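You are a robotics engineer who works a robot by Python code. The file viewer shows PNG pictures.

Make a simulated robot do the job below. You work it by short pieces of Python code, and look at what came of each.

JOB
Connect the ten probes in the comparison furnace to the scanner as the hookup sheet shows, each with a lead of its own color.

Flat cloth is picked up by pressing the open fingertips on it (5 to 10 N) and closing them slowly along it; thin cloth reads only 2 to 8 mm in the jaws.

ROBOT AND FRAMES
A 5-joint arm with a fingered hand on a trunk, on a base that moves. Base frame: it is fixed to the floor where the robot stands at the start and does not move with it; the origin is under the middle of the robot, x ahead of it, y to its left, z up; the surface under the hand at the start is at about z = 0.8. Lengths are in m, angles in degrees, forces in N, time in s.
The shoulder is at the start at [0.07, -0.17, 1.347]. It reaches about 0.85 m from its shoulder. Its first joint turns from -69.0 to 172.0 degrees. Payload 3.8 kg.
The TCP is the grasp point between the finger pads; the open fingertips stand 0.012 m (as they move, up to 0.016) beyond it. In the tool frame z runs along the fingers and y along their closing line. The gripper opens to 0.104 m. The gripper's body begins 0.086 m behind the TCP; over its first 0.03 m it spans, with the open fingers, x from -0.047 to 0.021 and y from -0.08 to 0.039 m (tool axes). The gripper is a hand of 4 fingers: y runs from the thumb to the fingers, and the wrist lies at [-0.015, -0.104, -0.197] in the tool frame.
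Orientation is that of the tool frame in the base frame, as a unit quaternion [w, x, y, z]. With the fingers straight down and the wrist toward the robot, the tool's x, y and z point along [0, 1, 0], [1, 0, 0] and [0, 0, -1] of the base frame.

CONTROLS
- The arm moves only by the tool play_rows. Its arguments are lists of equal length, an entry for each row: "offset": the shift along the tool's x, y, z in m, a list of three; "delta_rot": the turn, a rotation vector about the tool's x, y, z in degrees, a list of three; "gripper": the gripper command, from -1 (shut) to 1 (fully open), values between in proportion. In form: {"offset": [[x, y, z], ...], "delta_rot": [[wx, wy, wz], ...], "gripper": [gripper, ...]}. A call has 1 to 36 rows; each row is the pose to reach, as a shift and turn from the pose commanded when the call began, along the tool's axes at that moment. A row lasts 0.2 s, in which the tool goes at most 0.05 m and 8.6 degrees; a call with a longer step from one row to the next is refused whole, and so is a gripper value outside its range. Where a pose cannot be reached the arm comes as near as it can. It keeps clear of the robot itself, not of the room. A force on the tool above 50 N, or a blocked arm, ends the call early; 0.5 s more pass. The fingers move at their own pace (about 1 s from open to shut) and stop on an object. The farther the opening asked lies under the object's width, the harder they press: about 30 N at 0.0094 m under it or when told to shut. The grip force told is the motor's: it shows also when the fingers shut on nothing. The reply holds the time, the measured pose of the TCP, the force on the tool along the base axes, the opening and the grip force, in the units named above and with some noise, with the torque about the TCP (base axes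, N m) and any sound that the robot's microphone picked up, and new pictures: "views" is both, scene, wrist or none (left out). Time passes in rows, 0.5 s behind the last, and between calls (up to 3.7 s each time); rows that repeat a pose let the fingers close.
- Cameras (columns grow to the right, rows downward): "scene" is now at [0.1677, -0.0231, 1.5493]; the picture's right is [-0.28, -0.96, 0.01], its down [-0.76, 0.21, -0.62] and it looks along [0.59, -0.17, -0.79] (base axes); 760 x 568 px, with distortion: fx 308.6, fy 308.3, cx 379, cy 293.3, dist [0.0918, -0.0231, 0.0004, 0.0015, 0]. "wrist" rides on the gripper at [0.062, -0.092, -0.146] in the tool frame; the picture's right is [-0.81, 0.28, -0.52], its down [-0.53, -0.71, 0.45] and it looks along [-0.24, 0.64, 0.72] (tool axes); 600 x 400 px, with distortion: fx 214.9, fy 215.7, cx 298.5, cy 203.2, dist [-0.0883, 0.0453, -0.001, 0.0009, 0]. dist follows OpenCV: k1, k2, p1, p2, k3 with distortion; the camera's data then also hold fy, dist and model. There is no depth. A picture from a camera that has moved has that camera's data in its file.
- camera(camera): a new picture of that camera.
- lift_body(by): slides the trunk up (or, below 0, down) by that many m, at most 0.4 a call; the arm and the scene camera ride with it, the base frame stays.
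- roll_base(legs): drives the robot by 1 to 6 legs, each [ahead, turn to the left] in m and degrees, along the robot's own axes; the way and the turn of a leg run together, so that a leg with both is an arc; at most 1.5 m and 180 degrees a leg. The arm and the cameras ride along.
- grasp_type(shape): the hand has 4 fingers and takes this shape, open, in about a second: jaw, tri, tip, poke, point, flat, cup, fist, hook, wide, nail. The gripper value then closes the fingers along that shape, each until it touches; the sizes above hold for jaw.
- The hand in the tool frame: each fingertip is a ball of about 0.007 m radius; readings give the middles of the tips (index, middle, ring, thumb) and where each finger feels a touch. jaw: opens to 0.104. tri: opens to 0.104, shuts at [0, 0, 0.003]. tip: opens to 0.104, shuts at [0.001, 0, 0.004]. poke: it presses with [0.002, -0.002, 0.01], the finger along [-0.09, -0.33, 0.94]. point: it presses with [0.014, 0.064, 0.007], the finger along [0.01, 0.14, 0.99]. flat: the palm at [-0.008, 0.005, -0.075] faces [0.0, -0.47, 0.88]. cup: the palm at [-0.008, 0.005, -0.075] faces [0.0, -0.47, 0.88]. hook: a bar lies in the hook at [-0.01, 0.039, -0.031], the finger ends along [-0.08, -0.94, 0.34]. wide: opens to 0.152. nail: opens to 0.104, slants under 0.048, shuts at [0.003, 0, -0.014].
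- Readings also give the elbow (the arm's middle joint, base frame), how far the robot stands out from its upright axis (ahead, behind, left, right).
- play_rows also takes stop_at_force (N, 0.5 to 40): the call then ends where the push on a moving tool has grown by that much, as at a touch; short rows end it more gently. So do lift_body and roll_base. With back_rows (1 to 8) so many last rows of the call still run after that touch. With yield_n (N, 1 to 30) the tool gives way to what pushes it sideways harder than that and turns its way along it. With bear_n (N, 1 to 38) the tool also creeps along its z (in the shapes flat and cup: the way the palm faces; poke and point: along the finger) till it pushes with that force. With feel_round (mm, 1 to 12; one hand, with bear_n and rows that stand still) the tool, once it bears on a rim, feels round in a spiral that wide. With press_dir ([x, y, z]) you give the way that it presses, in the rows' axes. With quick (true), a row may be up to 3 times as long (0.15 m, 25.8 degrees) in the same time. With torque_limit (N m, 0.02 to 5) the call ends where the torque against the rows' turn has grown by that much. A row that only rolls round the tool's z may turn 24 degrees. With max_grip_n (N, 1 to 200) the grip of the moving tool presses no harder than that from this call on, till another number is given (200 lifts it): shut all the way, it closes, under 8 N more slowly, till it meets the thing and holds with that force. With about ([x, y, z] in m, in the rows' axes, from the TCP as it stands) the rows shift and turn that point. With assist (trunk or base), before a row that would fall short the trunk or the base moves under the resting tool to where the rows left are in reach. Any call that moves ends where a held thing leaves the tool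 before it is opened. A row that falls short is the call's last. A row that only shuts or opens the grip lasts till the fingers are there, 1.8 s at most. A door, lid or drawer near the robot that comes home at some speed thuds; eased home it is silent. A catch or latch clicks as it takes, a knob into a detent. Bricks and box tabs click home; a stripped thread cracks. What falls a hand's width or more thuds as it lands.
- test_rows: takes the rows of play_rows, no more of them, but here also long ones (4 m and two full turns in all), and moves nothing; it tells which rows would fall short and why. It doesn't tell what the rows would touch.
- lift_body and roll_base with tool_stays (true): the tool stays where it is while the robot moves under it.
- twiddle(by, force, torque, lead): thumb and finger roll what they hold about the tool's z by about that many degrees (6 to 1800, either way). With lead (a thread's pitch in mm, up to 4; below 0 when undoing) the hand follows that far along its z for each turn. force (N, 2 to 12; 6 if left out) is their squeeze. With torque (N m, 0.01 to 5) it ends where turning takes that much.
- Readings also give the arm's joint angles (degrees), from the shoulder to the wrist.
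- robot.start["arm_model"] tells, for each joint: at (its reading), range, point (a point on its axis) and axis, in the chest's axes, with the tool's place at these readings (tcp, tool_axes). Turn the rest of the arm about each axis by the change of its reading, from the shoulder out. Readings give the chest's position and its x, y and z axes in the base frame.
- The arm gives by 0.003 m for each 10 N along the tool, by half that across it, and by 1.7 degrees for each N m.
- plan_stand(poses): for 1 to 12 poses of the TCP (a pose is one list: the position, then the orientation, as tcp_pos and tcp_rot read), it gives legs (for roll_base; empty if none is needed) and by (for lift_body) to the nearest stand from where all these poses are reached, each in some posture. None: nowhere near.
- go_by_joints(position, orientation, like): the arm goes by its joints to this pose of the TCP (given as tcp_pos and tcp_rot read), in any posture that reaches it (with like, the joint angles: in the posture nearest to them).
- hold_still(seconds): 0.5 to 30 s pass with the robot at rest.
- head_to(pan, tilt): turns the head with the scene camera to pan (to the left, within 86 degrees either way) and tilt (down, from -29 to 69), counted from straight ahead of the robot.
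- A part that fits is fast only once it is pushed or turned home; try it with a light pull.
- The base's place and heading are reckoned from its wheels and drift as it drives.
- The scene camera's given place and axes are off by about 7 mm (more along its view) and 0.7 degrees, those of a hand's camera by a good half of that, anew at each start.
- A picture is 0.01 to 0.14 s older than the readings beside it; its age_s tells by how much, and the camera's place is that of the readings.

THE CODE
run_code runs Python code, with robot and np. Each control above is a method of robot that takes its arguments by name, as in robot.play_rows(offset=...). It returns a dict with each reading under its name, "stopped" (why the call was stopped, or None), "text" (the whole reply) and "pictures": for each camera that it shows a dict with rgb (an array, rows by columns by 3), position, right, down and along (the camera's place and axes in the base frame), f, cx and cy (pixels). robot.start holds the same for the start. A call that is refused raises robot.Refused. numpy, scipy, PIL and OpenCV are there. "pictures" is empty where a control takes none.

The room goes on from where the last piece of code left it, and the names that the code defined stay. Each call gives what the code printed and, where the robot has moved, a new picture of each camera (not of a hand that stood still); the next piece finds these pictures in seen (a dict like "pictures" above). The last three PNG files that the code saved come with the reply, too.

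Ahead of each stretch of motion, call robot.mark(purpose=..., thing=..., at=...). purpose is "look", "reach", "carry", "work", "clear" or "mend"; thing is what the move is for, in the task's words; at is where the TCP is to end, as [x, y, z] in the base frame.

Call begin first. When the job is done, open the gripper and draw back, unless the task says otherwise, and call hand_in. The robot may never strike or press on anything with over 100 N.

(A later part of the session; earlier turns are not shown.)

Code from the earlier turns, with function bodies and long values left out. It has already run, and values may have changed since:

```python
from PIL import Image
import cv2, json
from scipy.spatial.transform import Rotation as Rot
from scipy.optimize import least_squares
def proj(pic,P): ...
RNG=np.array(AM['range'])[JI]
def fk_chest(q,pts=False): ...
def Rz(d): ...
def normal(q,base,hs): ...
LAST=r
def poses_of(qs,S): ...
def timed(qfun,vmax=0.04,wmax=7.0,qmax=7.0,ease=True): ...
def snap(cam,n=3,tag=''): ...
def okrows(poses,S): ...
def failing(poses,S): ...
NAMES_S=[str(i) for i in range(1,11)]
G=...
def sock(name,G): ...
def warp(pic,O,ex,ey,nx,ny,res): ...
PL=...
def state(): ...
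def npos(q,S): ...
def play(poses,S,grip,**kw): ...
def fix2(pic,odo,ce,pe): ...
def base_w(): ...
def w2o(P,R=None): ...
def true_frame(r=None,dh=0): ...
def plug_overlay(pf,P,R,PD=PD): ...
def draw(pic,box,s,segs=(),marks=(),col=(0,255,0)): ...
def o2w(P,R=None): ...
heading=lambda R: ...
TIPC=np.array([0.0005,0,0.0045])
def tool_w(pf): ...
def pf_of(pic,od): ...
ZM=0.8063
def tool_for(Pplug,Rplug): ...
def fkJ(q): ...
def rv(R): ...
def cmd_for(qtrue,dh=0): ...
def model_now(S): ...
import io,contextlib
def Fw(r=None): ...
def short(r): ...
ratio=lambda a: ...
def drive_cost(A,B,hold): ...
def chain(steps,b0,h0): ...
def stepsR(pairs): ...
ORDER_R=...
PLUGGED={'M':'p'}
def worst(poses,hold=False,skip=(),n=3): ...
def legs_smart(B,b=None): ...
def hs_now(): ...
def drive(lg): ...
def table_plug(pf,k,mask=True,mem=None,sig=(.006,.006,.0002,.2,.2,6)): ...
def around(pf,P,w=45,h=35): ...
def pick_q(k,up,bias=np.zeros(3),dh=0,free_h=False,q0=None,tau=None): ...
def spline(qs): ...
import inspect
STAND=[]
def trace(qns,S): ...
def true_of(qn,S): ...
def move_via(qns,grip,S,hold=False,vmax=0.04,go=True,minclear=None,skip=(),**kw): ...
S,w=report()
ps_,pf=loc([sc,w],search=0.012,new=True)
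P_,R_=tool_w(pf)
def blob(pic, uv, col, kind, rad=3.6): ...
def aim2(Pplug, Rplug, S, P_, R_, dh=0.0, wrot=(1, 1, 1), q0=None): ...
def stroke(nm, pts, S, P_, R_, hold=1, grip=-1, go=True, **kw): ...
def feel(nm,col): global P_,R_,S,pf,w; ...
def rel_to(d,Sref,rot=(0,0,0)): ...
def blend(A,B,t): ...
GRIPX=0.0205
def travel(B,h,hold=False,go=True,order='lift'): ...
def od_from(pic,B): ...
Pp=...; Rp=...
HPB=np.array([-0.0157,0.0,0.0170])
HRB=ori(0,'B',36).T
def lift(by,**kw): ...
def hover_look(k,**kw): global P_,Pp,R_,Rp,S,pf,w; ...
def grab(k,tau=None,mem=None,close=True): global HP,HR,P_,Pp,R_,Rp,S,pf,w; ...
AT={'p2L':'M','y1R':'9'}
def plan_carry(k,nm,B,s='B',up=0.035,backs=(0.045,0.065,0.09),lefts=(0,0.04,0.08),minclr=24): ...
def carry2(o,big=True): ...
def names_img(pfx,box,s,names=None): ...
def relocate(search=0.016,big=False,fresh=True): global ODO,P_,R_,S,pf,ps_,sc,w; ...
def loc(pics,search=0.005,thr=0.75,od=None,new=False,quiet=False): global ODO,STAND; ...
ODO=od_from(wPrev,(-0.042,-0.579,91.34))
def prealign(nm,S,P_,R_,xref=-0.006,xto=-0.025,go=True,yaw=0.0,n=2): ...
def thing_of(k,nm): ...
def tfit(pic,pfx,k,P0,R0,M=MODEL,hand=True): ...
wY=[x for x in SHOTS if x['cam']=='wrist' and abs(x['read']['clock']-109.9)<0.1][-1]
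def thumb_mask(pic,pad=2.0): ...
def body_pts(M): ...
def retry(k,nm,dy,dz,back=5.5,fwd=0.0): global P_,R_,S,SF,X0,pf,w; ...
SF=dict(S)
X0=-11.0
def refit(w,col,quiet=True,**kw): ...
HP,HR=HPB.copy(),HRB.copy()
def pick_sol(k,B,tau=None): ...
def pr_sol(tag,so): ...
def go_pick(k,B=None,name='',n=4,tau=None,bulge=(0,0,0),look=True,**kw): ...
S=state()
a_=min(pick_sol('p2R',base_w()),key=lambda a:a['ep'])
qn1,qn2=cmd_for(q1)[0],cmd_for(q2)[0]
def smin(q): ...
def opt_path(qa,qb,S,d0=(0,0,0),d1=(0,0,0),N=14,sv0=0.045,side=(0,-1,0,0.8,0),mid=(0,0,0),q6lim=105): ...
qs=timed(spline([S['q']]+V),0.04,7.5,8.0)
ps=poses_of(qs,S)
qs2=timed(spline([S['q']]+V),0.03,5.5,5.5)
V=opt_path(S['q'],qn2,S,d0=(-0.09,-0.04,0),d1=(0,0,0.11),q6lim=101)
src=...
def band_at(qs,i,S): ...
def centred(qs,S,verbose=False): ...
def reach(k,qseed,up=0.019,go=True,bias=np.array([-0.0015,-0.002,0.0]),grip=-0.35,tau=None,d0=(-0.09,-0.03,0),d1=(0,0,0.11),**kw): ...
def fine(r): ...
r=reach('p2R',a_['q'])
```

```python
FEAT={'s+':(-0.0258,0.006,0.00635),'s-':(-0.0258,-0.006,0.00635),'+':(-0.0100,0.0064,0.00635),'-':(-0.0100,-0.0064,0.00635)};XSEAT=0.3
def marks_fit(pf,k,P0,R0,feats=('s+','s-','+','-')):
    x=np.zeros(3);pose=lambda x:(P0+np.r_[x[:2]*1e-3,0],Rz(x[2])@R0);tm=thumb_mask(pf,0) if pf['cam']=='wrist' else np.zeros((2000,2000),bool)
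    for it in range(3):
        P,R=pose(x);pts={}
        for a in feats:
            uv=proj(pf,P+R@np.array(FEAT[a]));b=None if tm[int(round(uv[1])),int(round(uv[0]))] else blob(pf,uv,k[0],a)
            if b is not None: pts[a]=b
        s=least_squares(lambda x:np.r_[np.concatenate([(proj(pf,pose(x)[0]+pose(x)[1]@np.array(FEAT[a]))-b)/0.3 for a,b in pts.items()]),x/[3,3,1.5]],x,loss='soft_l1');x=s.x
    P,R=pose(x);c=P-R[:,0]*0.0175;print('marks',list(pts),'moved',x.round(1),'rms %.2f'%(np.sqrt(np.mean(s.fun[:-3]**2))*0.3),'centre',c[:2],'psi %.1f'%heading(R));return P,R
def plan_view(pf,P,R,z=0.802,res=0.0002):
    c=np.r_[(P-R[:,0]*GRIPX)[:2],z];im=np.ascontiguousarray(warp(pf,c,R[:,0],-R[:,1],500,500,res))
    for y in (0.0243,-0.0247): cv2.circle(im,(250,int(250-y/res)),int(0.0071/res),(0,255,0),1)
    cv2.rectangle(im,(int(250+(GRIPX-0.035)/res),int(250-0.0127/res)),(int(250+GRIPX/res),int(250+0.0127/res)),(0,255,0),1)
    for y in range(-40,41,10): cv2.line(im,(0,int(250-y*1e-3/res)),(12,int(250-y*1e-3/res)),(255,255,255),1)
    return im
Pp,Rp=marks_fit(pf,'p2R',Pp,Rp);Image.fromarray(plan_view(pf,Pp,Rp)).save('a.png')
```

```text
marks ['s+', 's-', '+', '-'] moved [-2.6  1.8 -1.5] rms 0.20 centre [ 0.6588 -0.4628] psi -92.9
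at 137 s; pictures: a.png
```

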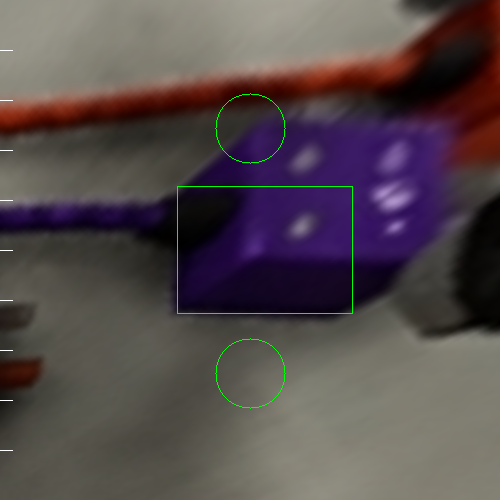

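```python
PE0=np.array([0,0,0.0013,0,0,0])
def wrist_now(n=2,quiet=True):
    global S,w,pf,P_,R_
    S=state();w=snap('wrist',n);pf,=loc([w],quiet=quiet)
    if not any(g[0][0] is w for g in STAND): pf=fix2(w,ODO,None,PE0);w['pose']={k:pf[k] for k in ('position','right','down','along')}
    P_,R_=tool_w(pf)
def hover_look(k,fresh=True):
    global Pp,Rp
    wrist_now(quiet=False);print('model-seen',((model_now(S)[0]-P_)*1e3).round(1));old_=PL[k]
    if k[0]!='k':
        Pa,Ra=table_plug(pf,k,mask=thumb_mask(w,1));Pa[2]=ZM;Ra=Rz(heading(Ra));Pa,Ra=tfit(w,pf,k[0],Pa,Ra)[:2];print('render fit',(Pa-Ra[:,0]*0.0175)[:2],'%.1f'%heading(Ra))
    else: Pa,Ra=dark_fit(pf,k)
    Pb,Rb_=marks_fit(pf,k,Pa,Ra);Pp=(Pa+Pb)/2;Rp=Rz((heading(Ra)+heading(Rb_))/2);c=Pp-Rp[:,0]*0.0175;PL[k]=(c[0],c[1],heading(Rp))
    print('tip centre in plug frame',(Rp.T@(P_+R_@TIPC-Pp)*1e3).round(1))
    box=around(pf,c,28,28);Image.fromarray(np.hstack([draw(w,box,9,plug_overlay(pf,Pp,Rp),[(proj(pf,Pp+np.array(list(FEAT.values()))@Rp.T),(255,0,0))])[:500],plan_view(pf,Pp,Rp)])).save('a.png')
src=inspect.getsource(grab).replace("S=state();w=snap('wrist',2);pf,=loc([w],quiet=True);P_,R_=tool_w(pf);","wrist_now();");exec(src)
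hover_look('p2R');r=grab('p2R')
```

```text
loc [''] rms 0.06 pe  base [ 0.135 -0.305 53.988]
model-seen [0.  0.  0.4]
p2R centre [ 0.6601 -0.4646] psi -94.0 moved [-0.8 -0.1] sd [0.8 0.6] 0.8 rms 0.25
render fit [ 0.6603 -0.4648] -94.5
marks ['s+', 's-', '+', '-'] moved [-0.1 -0.1  0.5] rms 0.18 centre [ 0.6601 -0.4649] psi -93.9
tip centre in plug frame [-19.7  -2.6  20.8]
turn err [-0.1  0.3 -0. ] offset 19 
t 138.2 F [-0.4 -0.6  0.5] now [-0.4 -0.6  0.5] T [-0.05, -0.01, 0.03] tilt [ 2.23 -0.  ] w 0.0351 0.1 [ -38.5   56.   125.8 -108.4   73.6] []
tip centre in plug frame [-21.2  -2.3   3.4] hand turn [-0.2 -2.7  0.1] None
t 139.3 F [0.2 0.2 0.2] now [0.1 0.3 0.3] T [0.03, 0.0, 0.02] tilt [2.25 0.01] w 0.0198 29.7 [ -38.5   56.   125.8 -108.3   73.6] []
[[-0.0004, 0.0141, 0.0048], [-0.0089, -0.004, -0.0505], [-0.0249, -0.0065, -0.0577], [0.0001, -0.0191, 0.0032]] [[0.0003, 0.0112, 0.0043], None, None, [-0.0004, -0.0135, 0.0021]]
held: pinch in plug [-19.6  -0.1   2.5] tau 37.5 yaw -0.1 roll -0.6 res {'s+': [0.5, -0.7], 's-': [0.3, 0.0], '+': [0.1, -0.0]} pin tip [-26.1  -2.4  27. ]
at 139 s; pictures: scene, wrist, a.png
```

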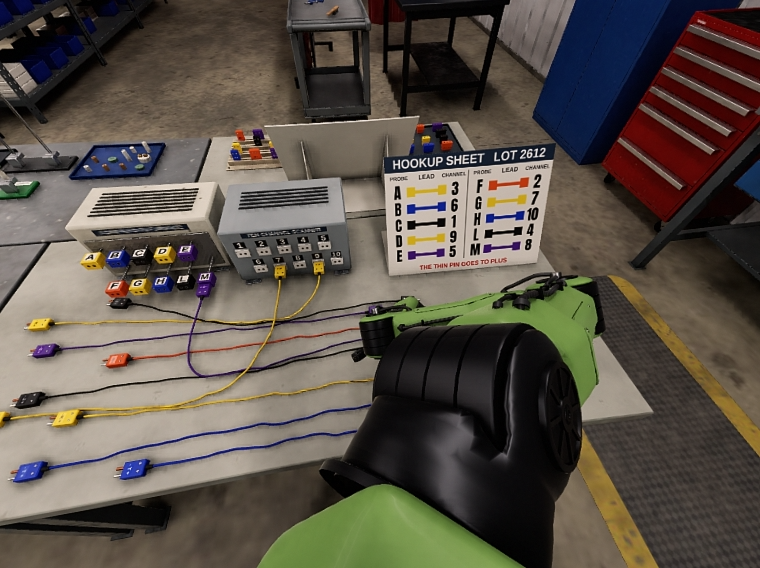

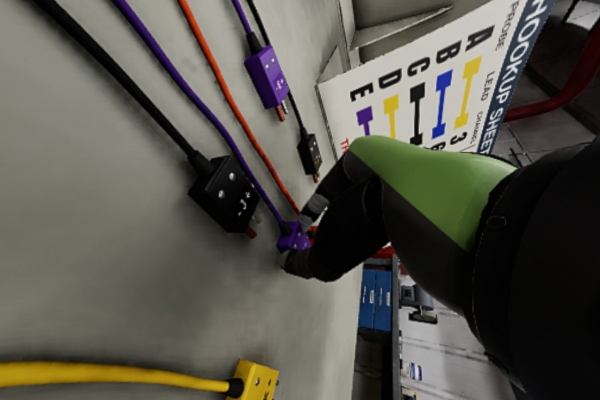

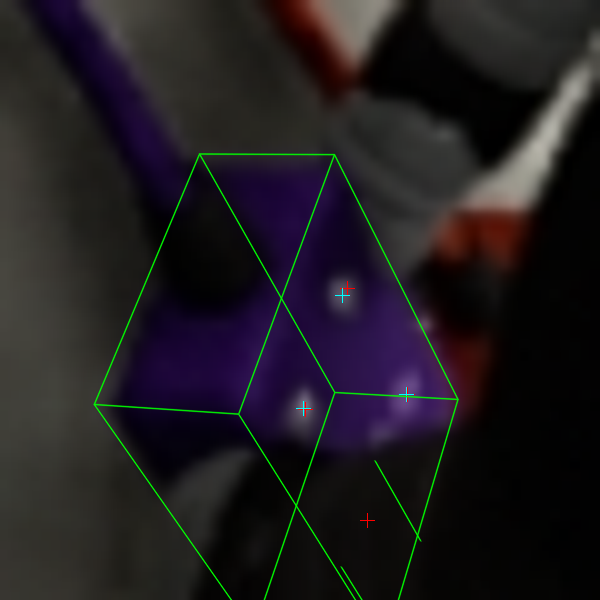

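```python
CN={'y':'yellow','b':'blue','k':'black','p':'purple','o':'orange'}
def carry(k,nm,o,go=True,d0=(0,0.01,0.12),d1=(-0.09,-0.02,0),**kw):
    S=state();V=opt_path(S['q'],o['qn'],S,d0=d0,d1=d1,**kw);print('min sv %.3f'%min(smin(q) for q in V))
    if not go: trace(V,S);return move_via(V,-1,S,hold=True,go=False)
    robot.mark(purpose='carry',thing='%s lead to %s'%(CN[k[0]],('scanner channel ' if nm in NAMES_S else 'probe ')+nm),at=w2o(tool_for(*sock(nm,G))[0]).tolist())
    r=move_via(V,-1,S,hold=True,minclear=5)
    if not fine(r): print('HALT');return
    return carry2(o)
def carry2(o):
    r=LAST
    if o['lg']:
        if abs(o['dh'])>0.004:
            r=lift(o['dh']);short(r)
            if r['stopped']: return
        r=drive(o['lg']);relocate()
    else: wrist_now(quiet=False)
    return r
o=plan_carry('p2R','8',base_w(),backs=(0.03,),lefts=(0,));carry('p2R','8',o,go=False)
```

```text
stand [ 0.135 -0.305 53.988] h 1.146 q [-42. 115. 105. -20.  63.] | back 0.030 left 0.00 dh -0.065 strain -0.484 legs [] [('scanner', 13, 15, 0), ('plug7', 24, 0, 0)] plug [[0.84, -0.17]]
min sv 0.035
[ -37.   55.  121. -103.   69.] [ 0.658 -0.48   0.818] psi -92 pitch 2 roll 0 e 19 ratio 0.36
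[ -38.   59.  125. -104.   65.] [ 0.666 -0.471  0.842] psi -85 pitch 4 roll -1 e 20 ratio 0.34
[ -38.   62.  128. -104.   61.] [ 0.678 -0.454  0.863] psi -78 pitch 6 roll -1 e 20 ratio 0.33
[ -36.   64.  130. -101.   57.] [ 0.697 -0.428  0.88 ] psi -71 pitch 5 roll -0 e 21 ratio 0.33
[-34.  66. 130. -96.  55.] [ 0.717 -0.396  0.89 ] psi -65 pitch 3 roll 1 e 21 ratio 0.34
[-32.  67. 130. -90.  53.] [ 0.734 -0.363  0.898] psi -59 pitch 1 roll 3 e 21 ratio 0.36
[-31.  69. 130. -84.  52.] [ 0.747 -0.33   0.905] psi -53 pitch -1 roll 6 e 20 ratio 0.41
[-30.  71. 129. -77.  52.] [ 0.759 -0.296  0.912] psi -46 pitch -3 roll 8 e 17 ratio 0.50
[-29.  74. 128. -69.  51.] [ 0.769 -0.259  0.919] psi -41 pitch -6 roll 13 e 14 ratio 0.55
[-30.  77. 126. -62.  52.] [ 0.788 -0.235  0.936] psi -35 pitch -5 roll 16 e 23 ratio 0.37
[-30.  82. 123. -54.  52.] [ 0.789 -0.229  0.927] psi -28 pitch -3 roll 14 e 7 ratio 0.23
[-31.  87. 120. -47.  53.] [ 0.805 -0.218  0.94 ] psi -21 pitch 0 roll 11 e 12 ratio 0.17
[-33.  92. 117. -39.  53.] [ 0.818 -0.203  0.945] psi -15 pitch 1 roll 9 e 9 ratio 0.13
[-35.  97. 113. -32.  54.] [ 0.83  -0.19   0.947] psi -10 pitch 2 roll 7 e 5 ratio 0.11
[-37. 102. 109. -25.  55.] [ 0.842 -0.18   0.947] psi -5 pitch 2 roll 4 e 1 ratio 0.09
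[-38. 105. 106. -19.  56.] [ 0.851 -0.174  0.946] psi -1 pitch 1 roll 2 e 2 ratio 0.09
[-39. 106. 104. -17.  56.] [ 0.856 -0.172  0.946] psi -0 pitch 1 roll 1 e 4 ratio 0.09
path rows 17 offset [19, 20, 20, 21, 21, 21, 20, 17, 14, 23, 7, 12, 9, 5, 1, 2, 4] min ratio 0.09 centres [-1.6, -2.0, -1.2, 2.4, 2.0, 1.6, 1.6] clear [('table', 11, 19, 0), ('scanner', 13, 15, 16), ('plug9', 79, 15, 10)] 
NOT RUN
at 139 s; pictures: scene, wrist
```

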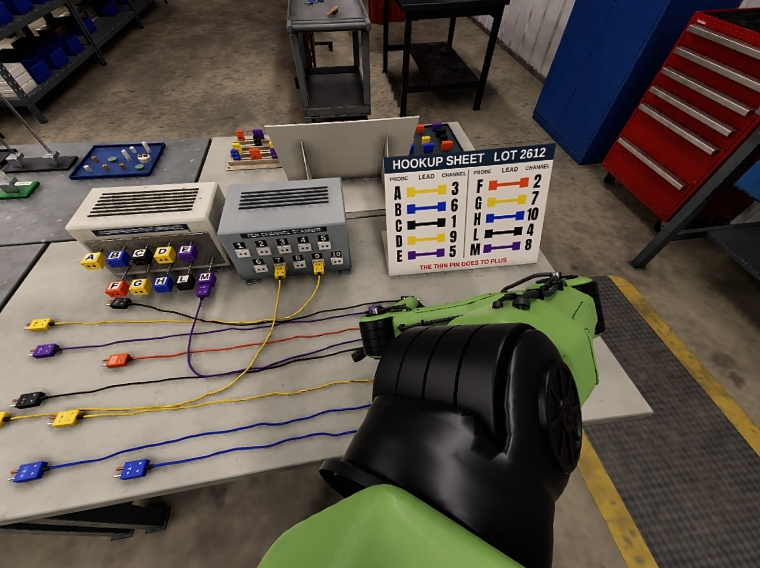

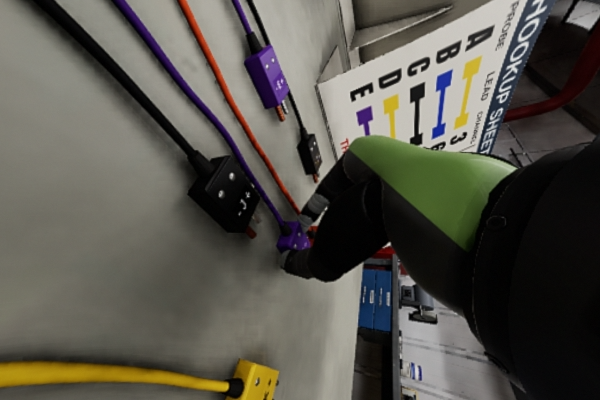

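```python
r=carry('p2R','8',o);print('face-socket',((P_+R_@HP-sock('8',G)[0])*1e3).round(1),'model-seen',((model_now(S)[0]-P_)*1e3).round(1))
HP,HR,im=refit(w,'p');Image.fromarray(im).save('a.png');prealign('8',S,P_,R_,xto=-0.020,go=False)
```

```text
min sv 0.035
path rows 17 offset [19, 20, 20, 21, 21, 21, 20, 17, 14, 23, 7, 12, 9, 5, 1, 2, 4] min ratio 0.09 centres [-1.6, -2.0, -1.2, 2.4, 2.0, 1.6, 1.6] clear [('table', 11, 19, 0), ('scanner', 13, 15, 16), ('plug9', 79, 15, 10)] 
t 143.4 F [-0.1  0.3  0.4] now [-0.1  0.3  0.4] T [-0.02, 0.0, 0.03] tilt [2.24 0.01] w 0.0164 29.9 [-39.5 110.5 110.8 -25.1  58.2] []
loc ['1,2,4,5,8,10,D,'] rms 0.06 pe [[-0.3, -0.4, 1.0, 0.2, -0.1, 0.0]] base [ 0.135 -0.305 53.998]
face-socket [-25.6  -1.3  99.4] model-seen [-3.3  1.4  0.1]
fits (pin tip in tool; tau): [([-26.9, -1.2, 26.6], 36.2), ([-26.8, -1.8, 25.7], 35.2), ([-26.9, -1.5, 27.4], 36.8)]
dh -97.3 q [-41. 114. 105. -18.  63.] turn at start [ 0.7 -1.  -0.3] at end [-1.2  0.9 -0.1] e 6..12
way down [('plug7', 2, 0, 7), ('plug9', 7, 4, 7), ('scanner', 8, 15, 0)]
path rows 1 offset [5] min ratio 0.08 centres [-2.0] clear [('scanner', 8, 15, 0), ('plug7', 86, 0, 0), ('plug9', 87, 3, 0)] 
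NOT RUN
at 143 s; pictures: scene, wrist, a.png
```

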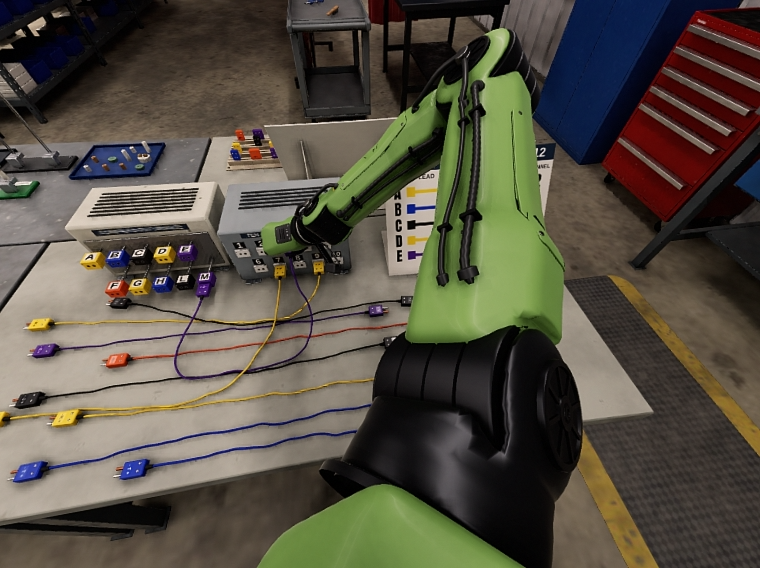

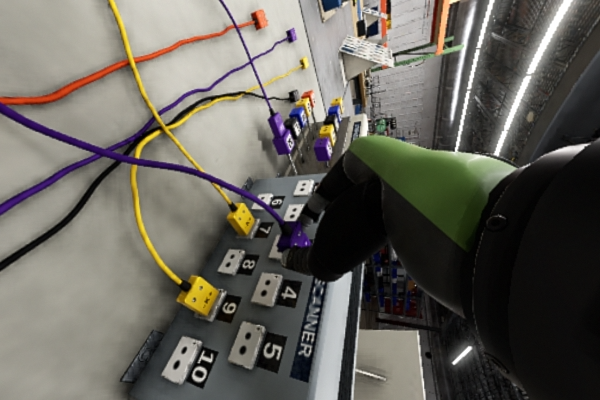

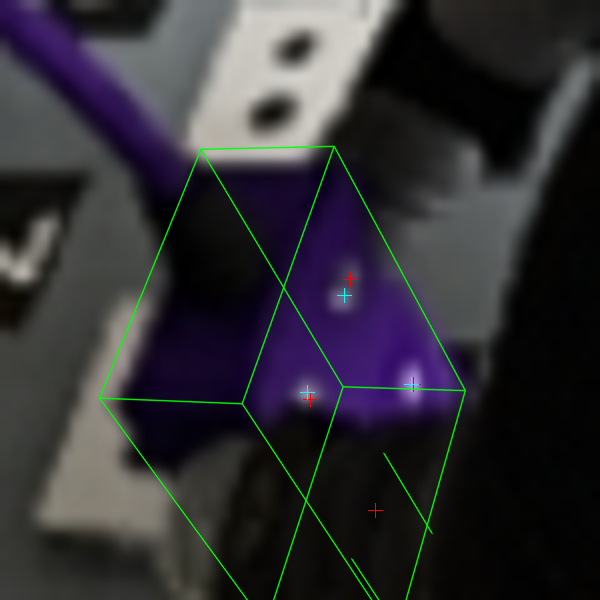

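```python
def sink(nm,xref=-0.006):
    O,Rs=sock(nm,G);q,dh,e=aim2(O+Rs[:,0]*xref,Rs,S,P_,R_,None);d=true_frame(dh=dh)[0]-true_frame()[0];d=Rz(ODO[2])@d
    print('dh %.1f'%(dh*1e3),'face then',((P_+d+R_@HP-O)*1e3).round(1),worst([(P_+d*t,R_) for t in np.linspace(0,1,8)],True))
    r=lift(dh);short(r);return r
def check(nm,col,mix=0.5,**kw):
    global HP,HR
    wrist_now(3,False);O,Rs=sock(nm,G)
    Pn,Rn,im=refit(w,col,**kw);print('new estimate moves the pin tips by',(HR.T@(Pn+Rn[:,0]*0.015-HP-HR[:,0]*0.015)*1e3).round(1))
    HP=HP+(Pn-HP)*mix;HR=Rot.from_rotvec(rv(Rn@HR.T)*mix).as_matrix()@HR;t=(P_+R_@(HP+HR[:,0]*0.015)-O)*1e3
    print('pin tips',t.round(1),'deg',np.degrees(rv(R_@HR@Rs.T)).round(1))
    Image.fromarray(np.hstack([im,names_img(pf,(200,130,400,330),3)])).save('a.png');return t
def close_in(nm,col,x=-18.5):
    O,Rs=sock(nm,G);d=(P_+R_@HP-O)*1e3;n=max(1,int(np.ceil(abs(x-d[0])/7)))
    r=stroke(nm,[(d[0]+(x-d[0])*t,d[1]*(1-t)**2,d[2]*(1-t)**2,0) for t in np.linspace(0,1,n+1)[1:]],S,P_,R_,hold=0)
    if r: return check(nm,col,0.4)
r=sink('8');t=check('8','p',0.7)
if abs(t[1])<4 and abs(t[2])<5 and t[0]<-5: t=close_in('8','p')
```

```text
dh -97.3 face then [-28.2   1.7   2.6] [('plug7', 2, 0, 7), ('plug9', 8, 3, 7), ('scanner', 10, 16, 0)]
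t 145.1 F [-0.7 -0.6 -0.1] now [-0.7 -0.6 -0.1] T [0.0, 0.02, 0.05] tilt [2.22 0.  ] w 0.0164 29.9 [-39.4 110.2 110.2 -24.5  57.9] []
loc ['4,5,D,'] rms 0.07 pe [[-0.7, 1.8, 0.8, 0.2, -0.0, -0.1]] base [ 0.135 -0.305 53.968]
fits (pin tip in tool; tau): [([-26.7, -1.4, 26.3], 36.2), ([-26.6, -1.8, 25.8], 35.7), ([-25.1, -0.3, 27.8], 39.2)]
new estimate moves the pin tips by [-0.7  0.6 -0.7]
pin tips [-10.6   0.8   3.2] deg [ 0.4 -1.7  0.9]
turn left [ 0.4 -0.5 -0.1] [ 0.2 -0.2 -0. ] e 6 
t 145.8 F [ 0.6 -0.7 -0.3] now [ 0.6 -0.7 -0.3] T [0.03, 0.01, 0.02] tilt [ 2.25 -0.  ] w 0.0164 29.8 [-40.7 112.1 108.2 -22.8  61.4] []
loc ['4,5,'] rms 0.07 pe [[0.1, 1.2, 2.5, 0.0, -0.0, 0.0]] base [ 0.134 -0.305 53.984]
fits (pin tip in tool; tau): [([-26.6, -1.5, 26.2], 36.4), ([-26.5, -1.8, 25.8], 35.8), ([-25.4, -0.5, 27.7], 39.0)]
new estimate moves the pin tips by [-0.2  0.1 -0.1]
pin tips [-4.7 -0.6 -0.6] deg [ 0.1 -0.  -0.2]
at 146 s; pictures: scene, wrist, a.png
```

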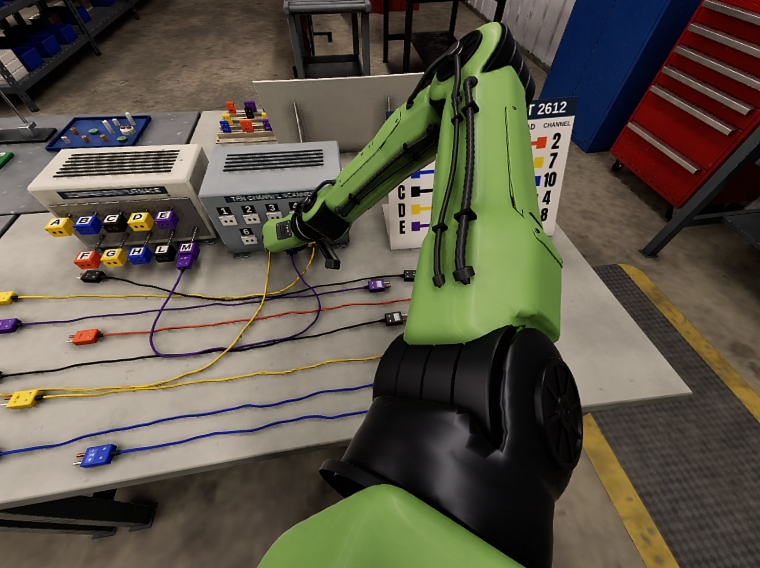

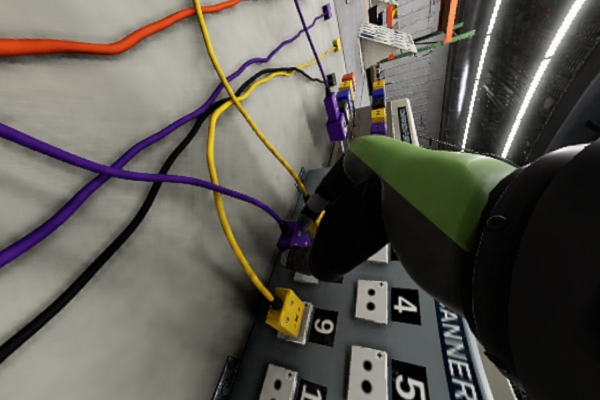

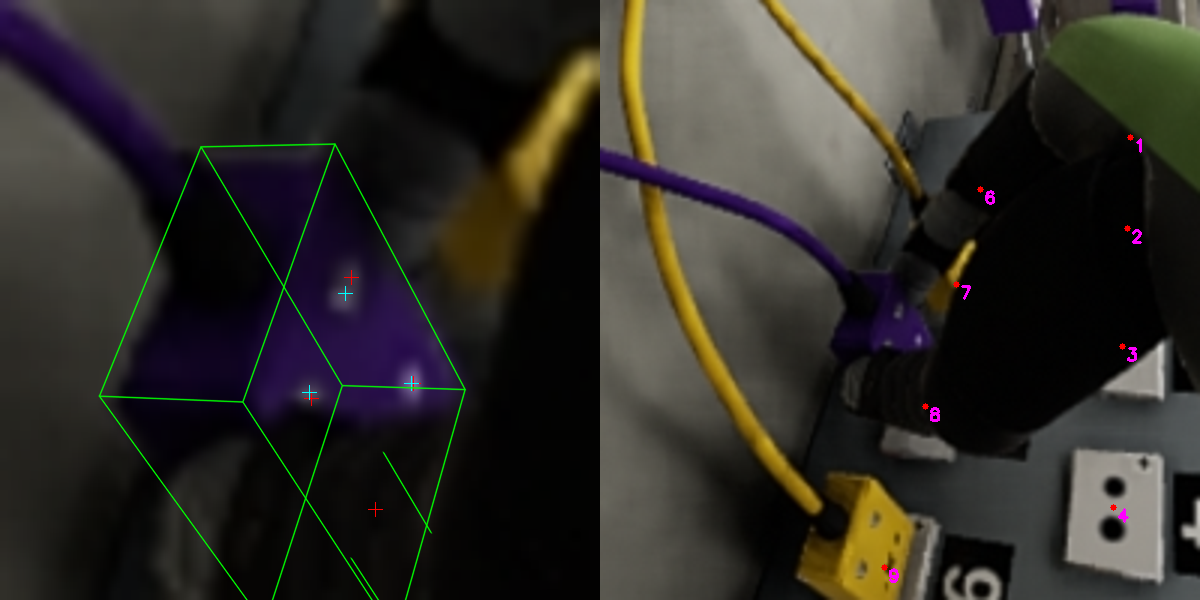

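```python
def enter(k,nm,xs=(-16.5,-13.5,-10.5),lat=(0,0)):
    global SF,X0
    robot.mark(purpose='work',thing=thing_of(k,nm),at=w2o(tool_for(*sock(nm,G))[0]).tolist())
    r=stroke(nm,[(x,lat[0],lat[1],0) for x in xs],S,P_,R_,hold=0)
    if r is None: return False
    wrist_now();O,Rs=sock(nm,G);d=(P_+R_@HP-O)*1e3;F=Fw(r);print('face',d.round(1),'F',F)
    SF=dict(S);X0=d[0];return not r['stopped'] and abs(F[0])<3.2 and abs(d[0]-xs[-1])<2.2
def home(nm,col,lead=(0.6,-0.32,0.0),steps=((5,-7.5),(10,-6),(13,-3.5),(15,-1),(16,0.5)),hold=1):
    ps=[rel_to(np.array([x-X0+lead[0]*F,lead[1]*F,lead[2]*F])*1e-3,SF) for F,x in steps];ps+=[ps[-1]]*hold;f=okrows(ps,S)
    if f: print(f);return None
    r=play(ps,S,-1);short(r);feel(nm,col);return 'snap' in r['text']
ok=enter('p2R','8')
if ok: print('snap',home('8','p'))
```

```text
turn left [-0.1  0.1  0. ] [-0.4  0.5  0. ] e 8 
t 146.9 F [-2.4 -1.6  0.8] now [-2.4 -1.6  0.8] T [-0.04, 0.01, -0.05] tilt [ 2.22 -0.02] w 0.0164 30.4 [-41.7 114.2 105.8 -20.3  63.6] []
face [-12.1   0.3   0.2] F [-2.4 -1.6  0.8]
t 148.4 F [-18.7   0.8   2.8] now [-18.7   0.8   2.8] T [0.02, 0.05, 0.1] tilt [ 2.06 -0.07] w 0.0169 30.4 [-43.2 115.9 101.2 -15.1  65.2] ['heard: snap']
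tips [[1.7, 16.1, 4.1], [2.6, -17.7, 3.6]] in socket frame [[-18.6, 16.3, 2.0], [-19.9, -17.5, 2.5]]
depth: face at 1.4 mm side [ 0.1 -0. ] deg [ 0.1 -1.5 -0.1] rms 0.38
force [-18.7   0.7   2.8] moment at the pins [ 0.005 -0.004  0.089]
snap True
at 148 s; pictures: scene, wrist, a.png
```

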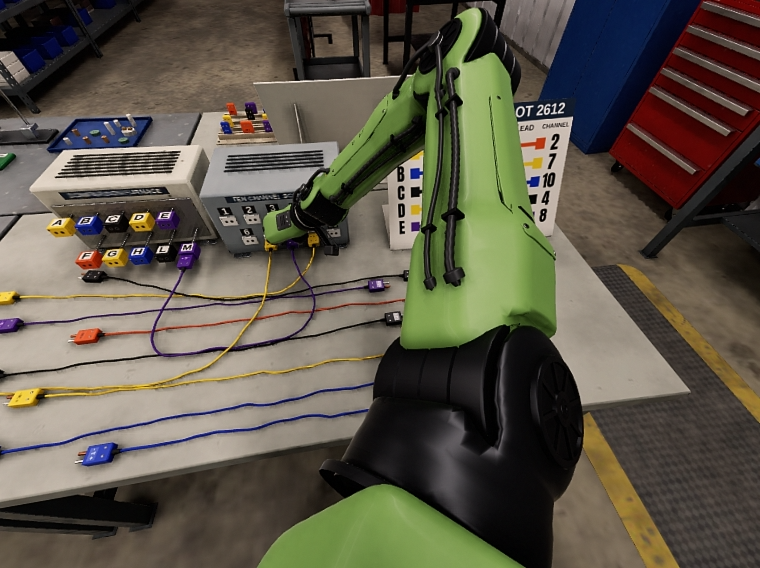

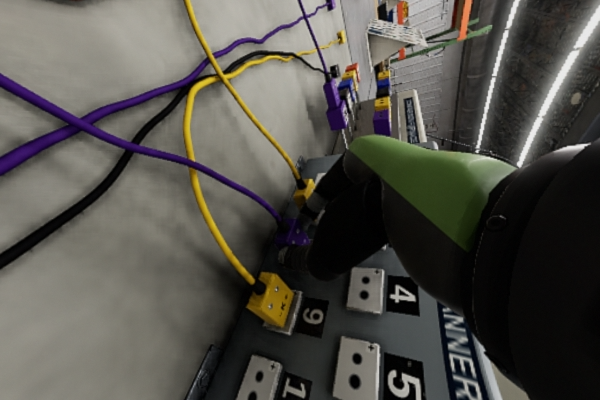

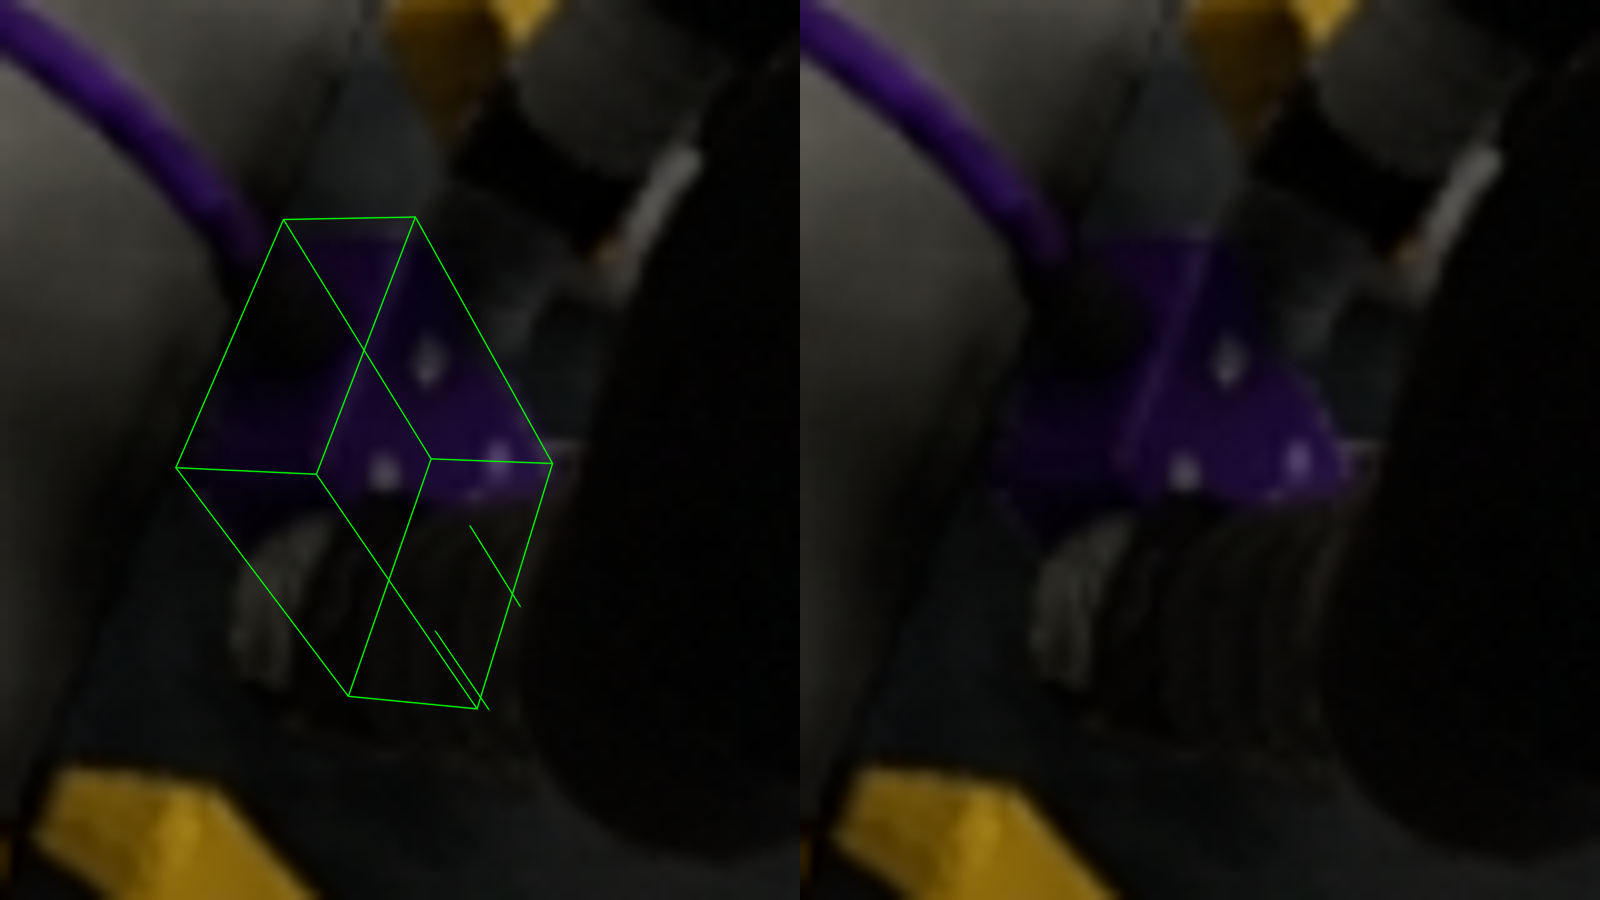

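```python
def let_go(nm,col,SF,dx,back=(-0.010,0,0.014),go=True,side=(0,0)):
    S=state();now=(S['P'],S['R']);d=np.array([dx,side[0],side[1]]);rest=rel_to(d,SF);end=rel_to(d+back,SF)
    ps=[blend(now,rest,0.6),rest,rest,blend(rest,end,0.4),end];f=okrows(ps,S)
    if f or not go: print(f);return None
    robot.mark(purpose='clear',thing='plug in '+nm,at=end[0].tolist())
    r=play(ps,S,[-1,-1,-0.35,-0.35,-0.35]);short(r);PLUGGED[nm]=col;return r
r=let_go('8','p',SF,0.0115,side=(-0.0008,0));AT['p2R']='8';feel('8','p');HP,HR=HPB.copy(),HRB.copy()
rest_=ORDER_R[5:]
for o_ in ([('b2R','10'),('b1R','6')],[('b1R','6'),('b2R','10')]):
    with contextlib.redirect_stdout(io.StringIO()) as f_: C_=chain(stepsR(o_+rest_[:2]),base_w(),hs_now())
    print(f_.getvalue());b=base_w();print('total',sum(drive_cost(np.array([x]),np.array([y[1]]),i%2==1)[0,0]+y[2] for i,(x,y) in enumerate(zip([b]+[c[1] for c in C_],C_))))
```

```text
t 150.4 F [-0.1  0.4  0.1] now [-0.1  0.4  0.1] T [0.01, -0.01, -0.01] tilt [ 2.25 -0.01] w 0.0356 0.1 [-37.5 109.1 108.4 -23.6  57.3] []
tips [[-0.5, 24.1, 3.0], [0.1, -24.9, 3.3]] in socket frame [[-28.1, 25.8, 18.9], [-29.3, -23.1, 16.2]]
depth: face at 1.1 mm side [-0.1 -0.1] deg [ 0.3 -1.3  0.4] rms 0.06
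force [-0.1  0.4  0.1] moment at the pins [ 0.004 -0.006 -0.024]
b2R  [-0.066 -0.616 80.   ] cost 0.6 e 19 h 1.328 ru 1.7 ratio 0.41 [ -40.   45.  111. -105.   87.]
10   [ 0.155 -0.397 45.   ] cost 0.8 e 4 h 1.052 ru 1.6 ratio 0.25 [-36. 135. 109. -15.  77.]
b1R  [-0.13  -0.741 92.   ] cost 0.8 e 20 h 1.273 ru 0.0 ratio 0.38 [   5.   48.   72. -105.   61.]
6    [ 0.155 -0.297 60.   ] cost 0.0 e 10 h 1.136 ru 0.8 ratio 0.28 [-45. 123. 107. -27.  75.]
p1R  [ 0.059 -0.58  84.864] cost 0.8 e 20 h 1.263 ru 0.1 ratio 0.38 [   3.   49.   76. -104.   58.]
5    [ 0.155 -0.422 55.   ] cost 0.5 e 7 h 1.125 ru 1.1 ratio 0.23 [-42. 122. 109. -24.  71.]
k1R  [ 0.151 -0.417 68.   ] cost 0.1 e 18 h 1.291 ru 1.0 ratio 0.39 [ -25.   49.  106. -105.   69.]
4    [ 0.155 -0.422 60.   ] cost 0.0 e 10 h 1.136 ru 0.8 ratio 0.28 [-45. 123. 107. -27.  75.]

total 30.759521827833574
b1R  [-0.013 -0.511 87.   ] cost 0.9 e 20 h 1.349 ru 1.7 ratio 0.43 [ -35.   42.  105. -105.   86.]
6    [ 0.155 -0.272 55.   ] cost 0.0 e 9 h 1.108 ru 1.0 ratio 0.30 [-43. 129. 108. -24.  77.]
b2R  [-0.241 -0.891 90.   ] cost 0.5 e 20 h 1.264 ru 0.7 ratio 0.35 [ 10.  51.  61. -97.  56.]
10   [ 0.155 -0.422 50.   ] cost 0.4 e 6 h 1.093 ru 1.3 ratio 0.24 [-40. 128. 110. -21.  74.]
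p1R  [ 0.16  -0.43  79.864] cost 0.7 e 20 h 1.323 ru 1.2 ratio 0.42 [ -24.   45.  100. -106.   75.]
5    [ 0.155 -0.422 55.   ] cost 0.5 e 7 h 1.125 ru 1.1 ratio 0.23 [-42. 122. 109. -24.  71.]
k1R  [ 0.151 -0.417 68.   ] cost 0.1 e 18 h 1.291 ru 1.0 ratio 0.39 [ -25.   49.  106. -105.   69.]
4    [ 0.155 -0.422 60.   ] cost 0.0 e 10 h 1.136 ru 0.8 ratio 0.28 [-45. 123. 107. -27.  75.]

total 27.381905897064847
at 150 s; pictures: scene, wrist, a.png
```

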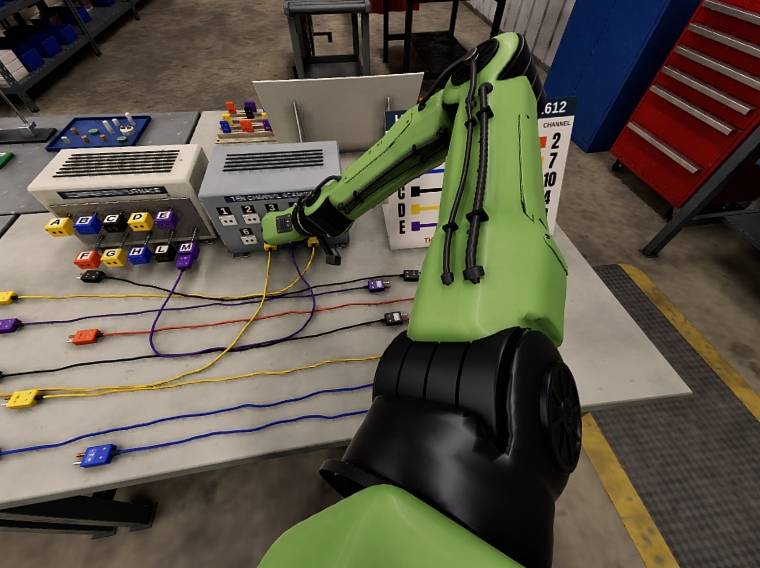

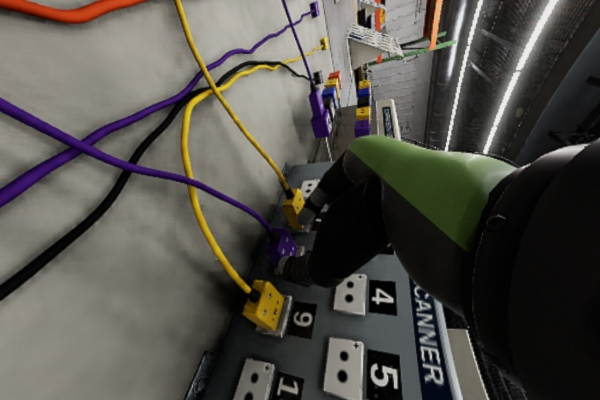

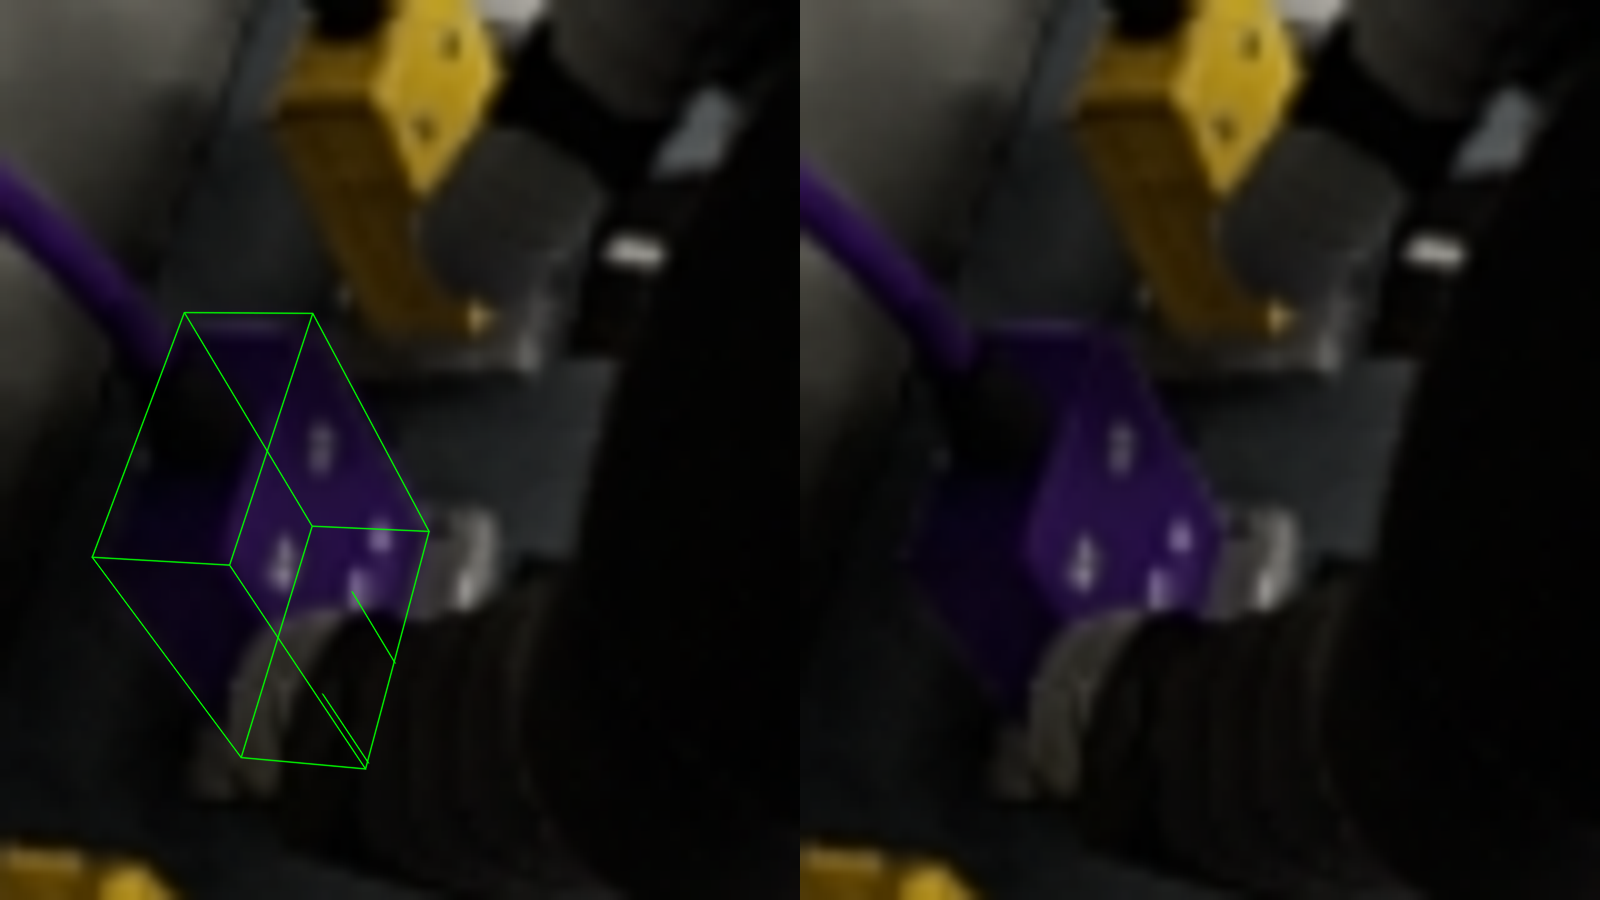

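```python
ORDER_R=[('y1R','9'),('y2R','7'),('p2R','8'),('b1R','6'),('b2R','10'),('p1R','5'),('k1R','4'),('oR','2'),('k2R','1'),('y3R','3')]
with contextlib.redirect_stdout(io.StringIO()): pfY=pf_of(wY,od_from(wY,(-0.042,-0.579,91.34)))
Pp,Rp=table_plug(pfY,'b1R',mask=False);table_plug(pfY,'y3R',mask=False)
def go_pick(k,B=None,name='',tau=None,look=True,**kw):
    B=base_w() if B is None else np.array(B,float);a_=min(pick_sol(k,B,tau),key=lambda a:a['ep'])
    robot.mark(purpose='reach',thing=name,at=w2o(np.array([*PL[k][:2],0.812])).tolist())
    moved=bool(legs_smart(B));travel(B,a_['h'])
    if moved: relocate()
    r=reach(k,a_['q'],tau=tau,**kw)
    if fine(r) and look: hover_look(k)
    return r
for B in ((-0.013,-0.511,87),(-0.02,-0.52,84),(-0.03,-0.52,80),(-0.02,-0.48,80),(0.0,-0.47,82),(-0.03,-0.5,76)): pr_sol(str(B),pick_sol('b1R',B))
```

```text
b1R centre [ 0.5081 -0.4459] psi -89.2 moved [-1.9 -2.9] sd [1.1 0.3] 0.6 rms 0.20
y3R centre [ 0.5544 -0.4651] psi -89.4 moved [-1.6  0.9] sd [1.  0.3] 0.8 rms 0.21
(-0.013, -0.511, 87) e 20 h 1.356 ru 1.7 ratio 0.43 m 11 [ -35.   41.  104. -104.   87.]
(-0.02, -0.52, 84) e 20 h 1.330 ru 1.7 ratio 0.41 m 6 [ -31.   43.  107. -109.   83.]
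(-0.02, -0.48, 80) e 20 h 1.314 ru 1.8 ratio 0.40 m 6 [ -35.   45.  112. -109.   83.]
(0.0, -0.47, 82) e 21 h 1.318 ru 1.9 ratio 0.39 m 5 [ -39.   44.  115. -110.   87.]
at 150 s; pictures: none, as the robot has not moved
```

```python
r=go_pick('b1R',(-0.015,-0.513,86.5),'scanner plug of the blue lead for probe B',d0=(0.03,-0.08,0))
```

```text
dh 0.204 legs [[-0.256, 0.957], [0.0, 31.583]] base u max 0.134 leg clear 0.201
[('plug8', 6, 3, 0), ('plug7', 8, 0, 0), ('plug9', 10, 3, 0)] [('scanner', 84, 3, 0), ('sheet', 104, 3, 9), ('furnace', 200, 0, 0)] hand ends [ 0.517 -0.014  1.07 ]
t 153.2 F [-1.  -0.2  0.7] now [-1.  -0.2  0.7] T [-0.02, 0.02, -0.01] tilt [2.25 0.02] w 0.0356 0.2 [-37.6 109.8 109.8 -24.3  58.2] []
drove [[-0.256, 0.957], [0.0, 31.583]] None tilt [ 2.26 -0.02] F [-0.4  0.1  0. ]
loc: too few
tool [ 0.528  -0.0295  1.0673] model-seen [-5.  -3.1 -0.6] hs 1.353 base off wheels [0. 0. 0.]
pick q [ -33.   41.  105. -104.   85.] turn err [-0.9  2.1 -0.1] e 18
min sv 0.037
path rows 19 offset [3, 4, 6, 9, 9, 13, 10, 15, 19, 21, 22, 22, 22, 21, 20, 20, 19, 18, 18] min ratio 0.08 centres [0.4, -0.4, 2.4, 2.4, 2.0] clear [('table', 20, 0, 18), ('sheet', 276, 1, 14), ('plug9', 301, 0, 11)] 
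t 161.1 F [ 0.2  0.1 -0.4] now [ 0.2  0.1 -0.4] T [-0.01, 0.0, 0.01] tilt [ 2.24 -0.01] w 0.0356 0.0 [ -33.    42.1  106.2 -108.7   83.9] []
loc: too few
model-seen [-0.9  0.5  1.2]
b1R centre [ 0.5134 -0.4553] psi -88.1 moved [ 5.3 -9.5] sd [0.9 0.8] 0.9 rms 0.25
render fit [ 0.513 -0.455] -88.4
marks ['s+', 's-', '+', '-'] moved [ 0.6 -0.7  0.8] rms 0.24 centre [ 0.5134 -0.4557] psi -87.6
tip centre in plug frame [-28.   -5.5  20.1]
at 161 s; pictures: scene, wrist, b.png, a.png
```

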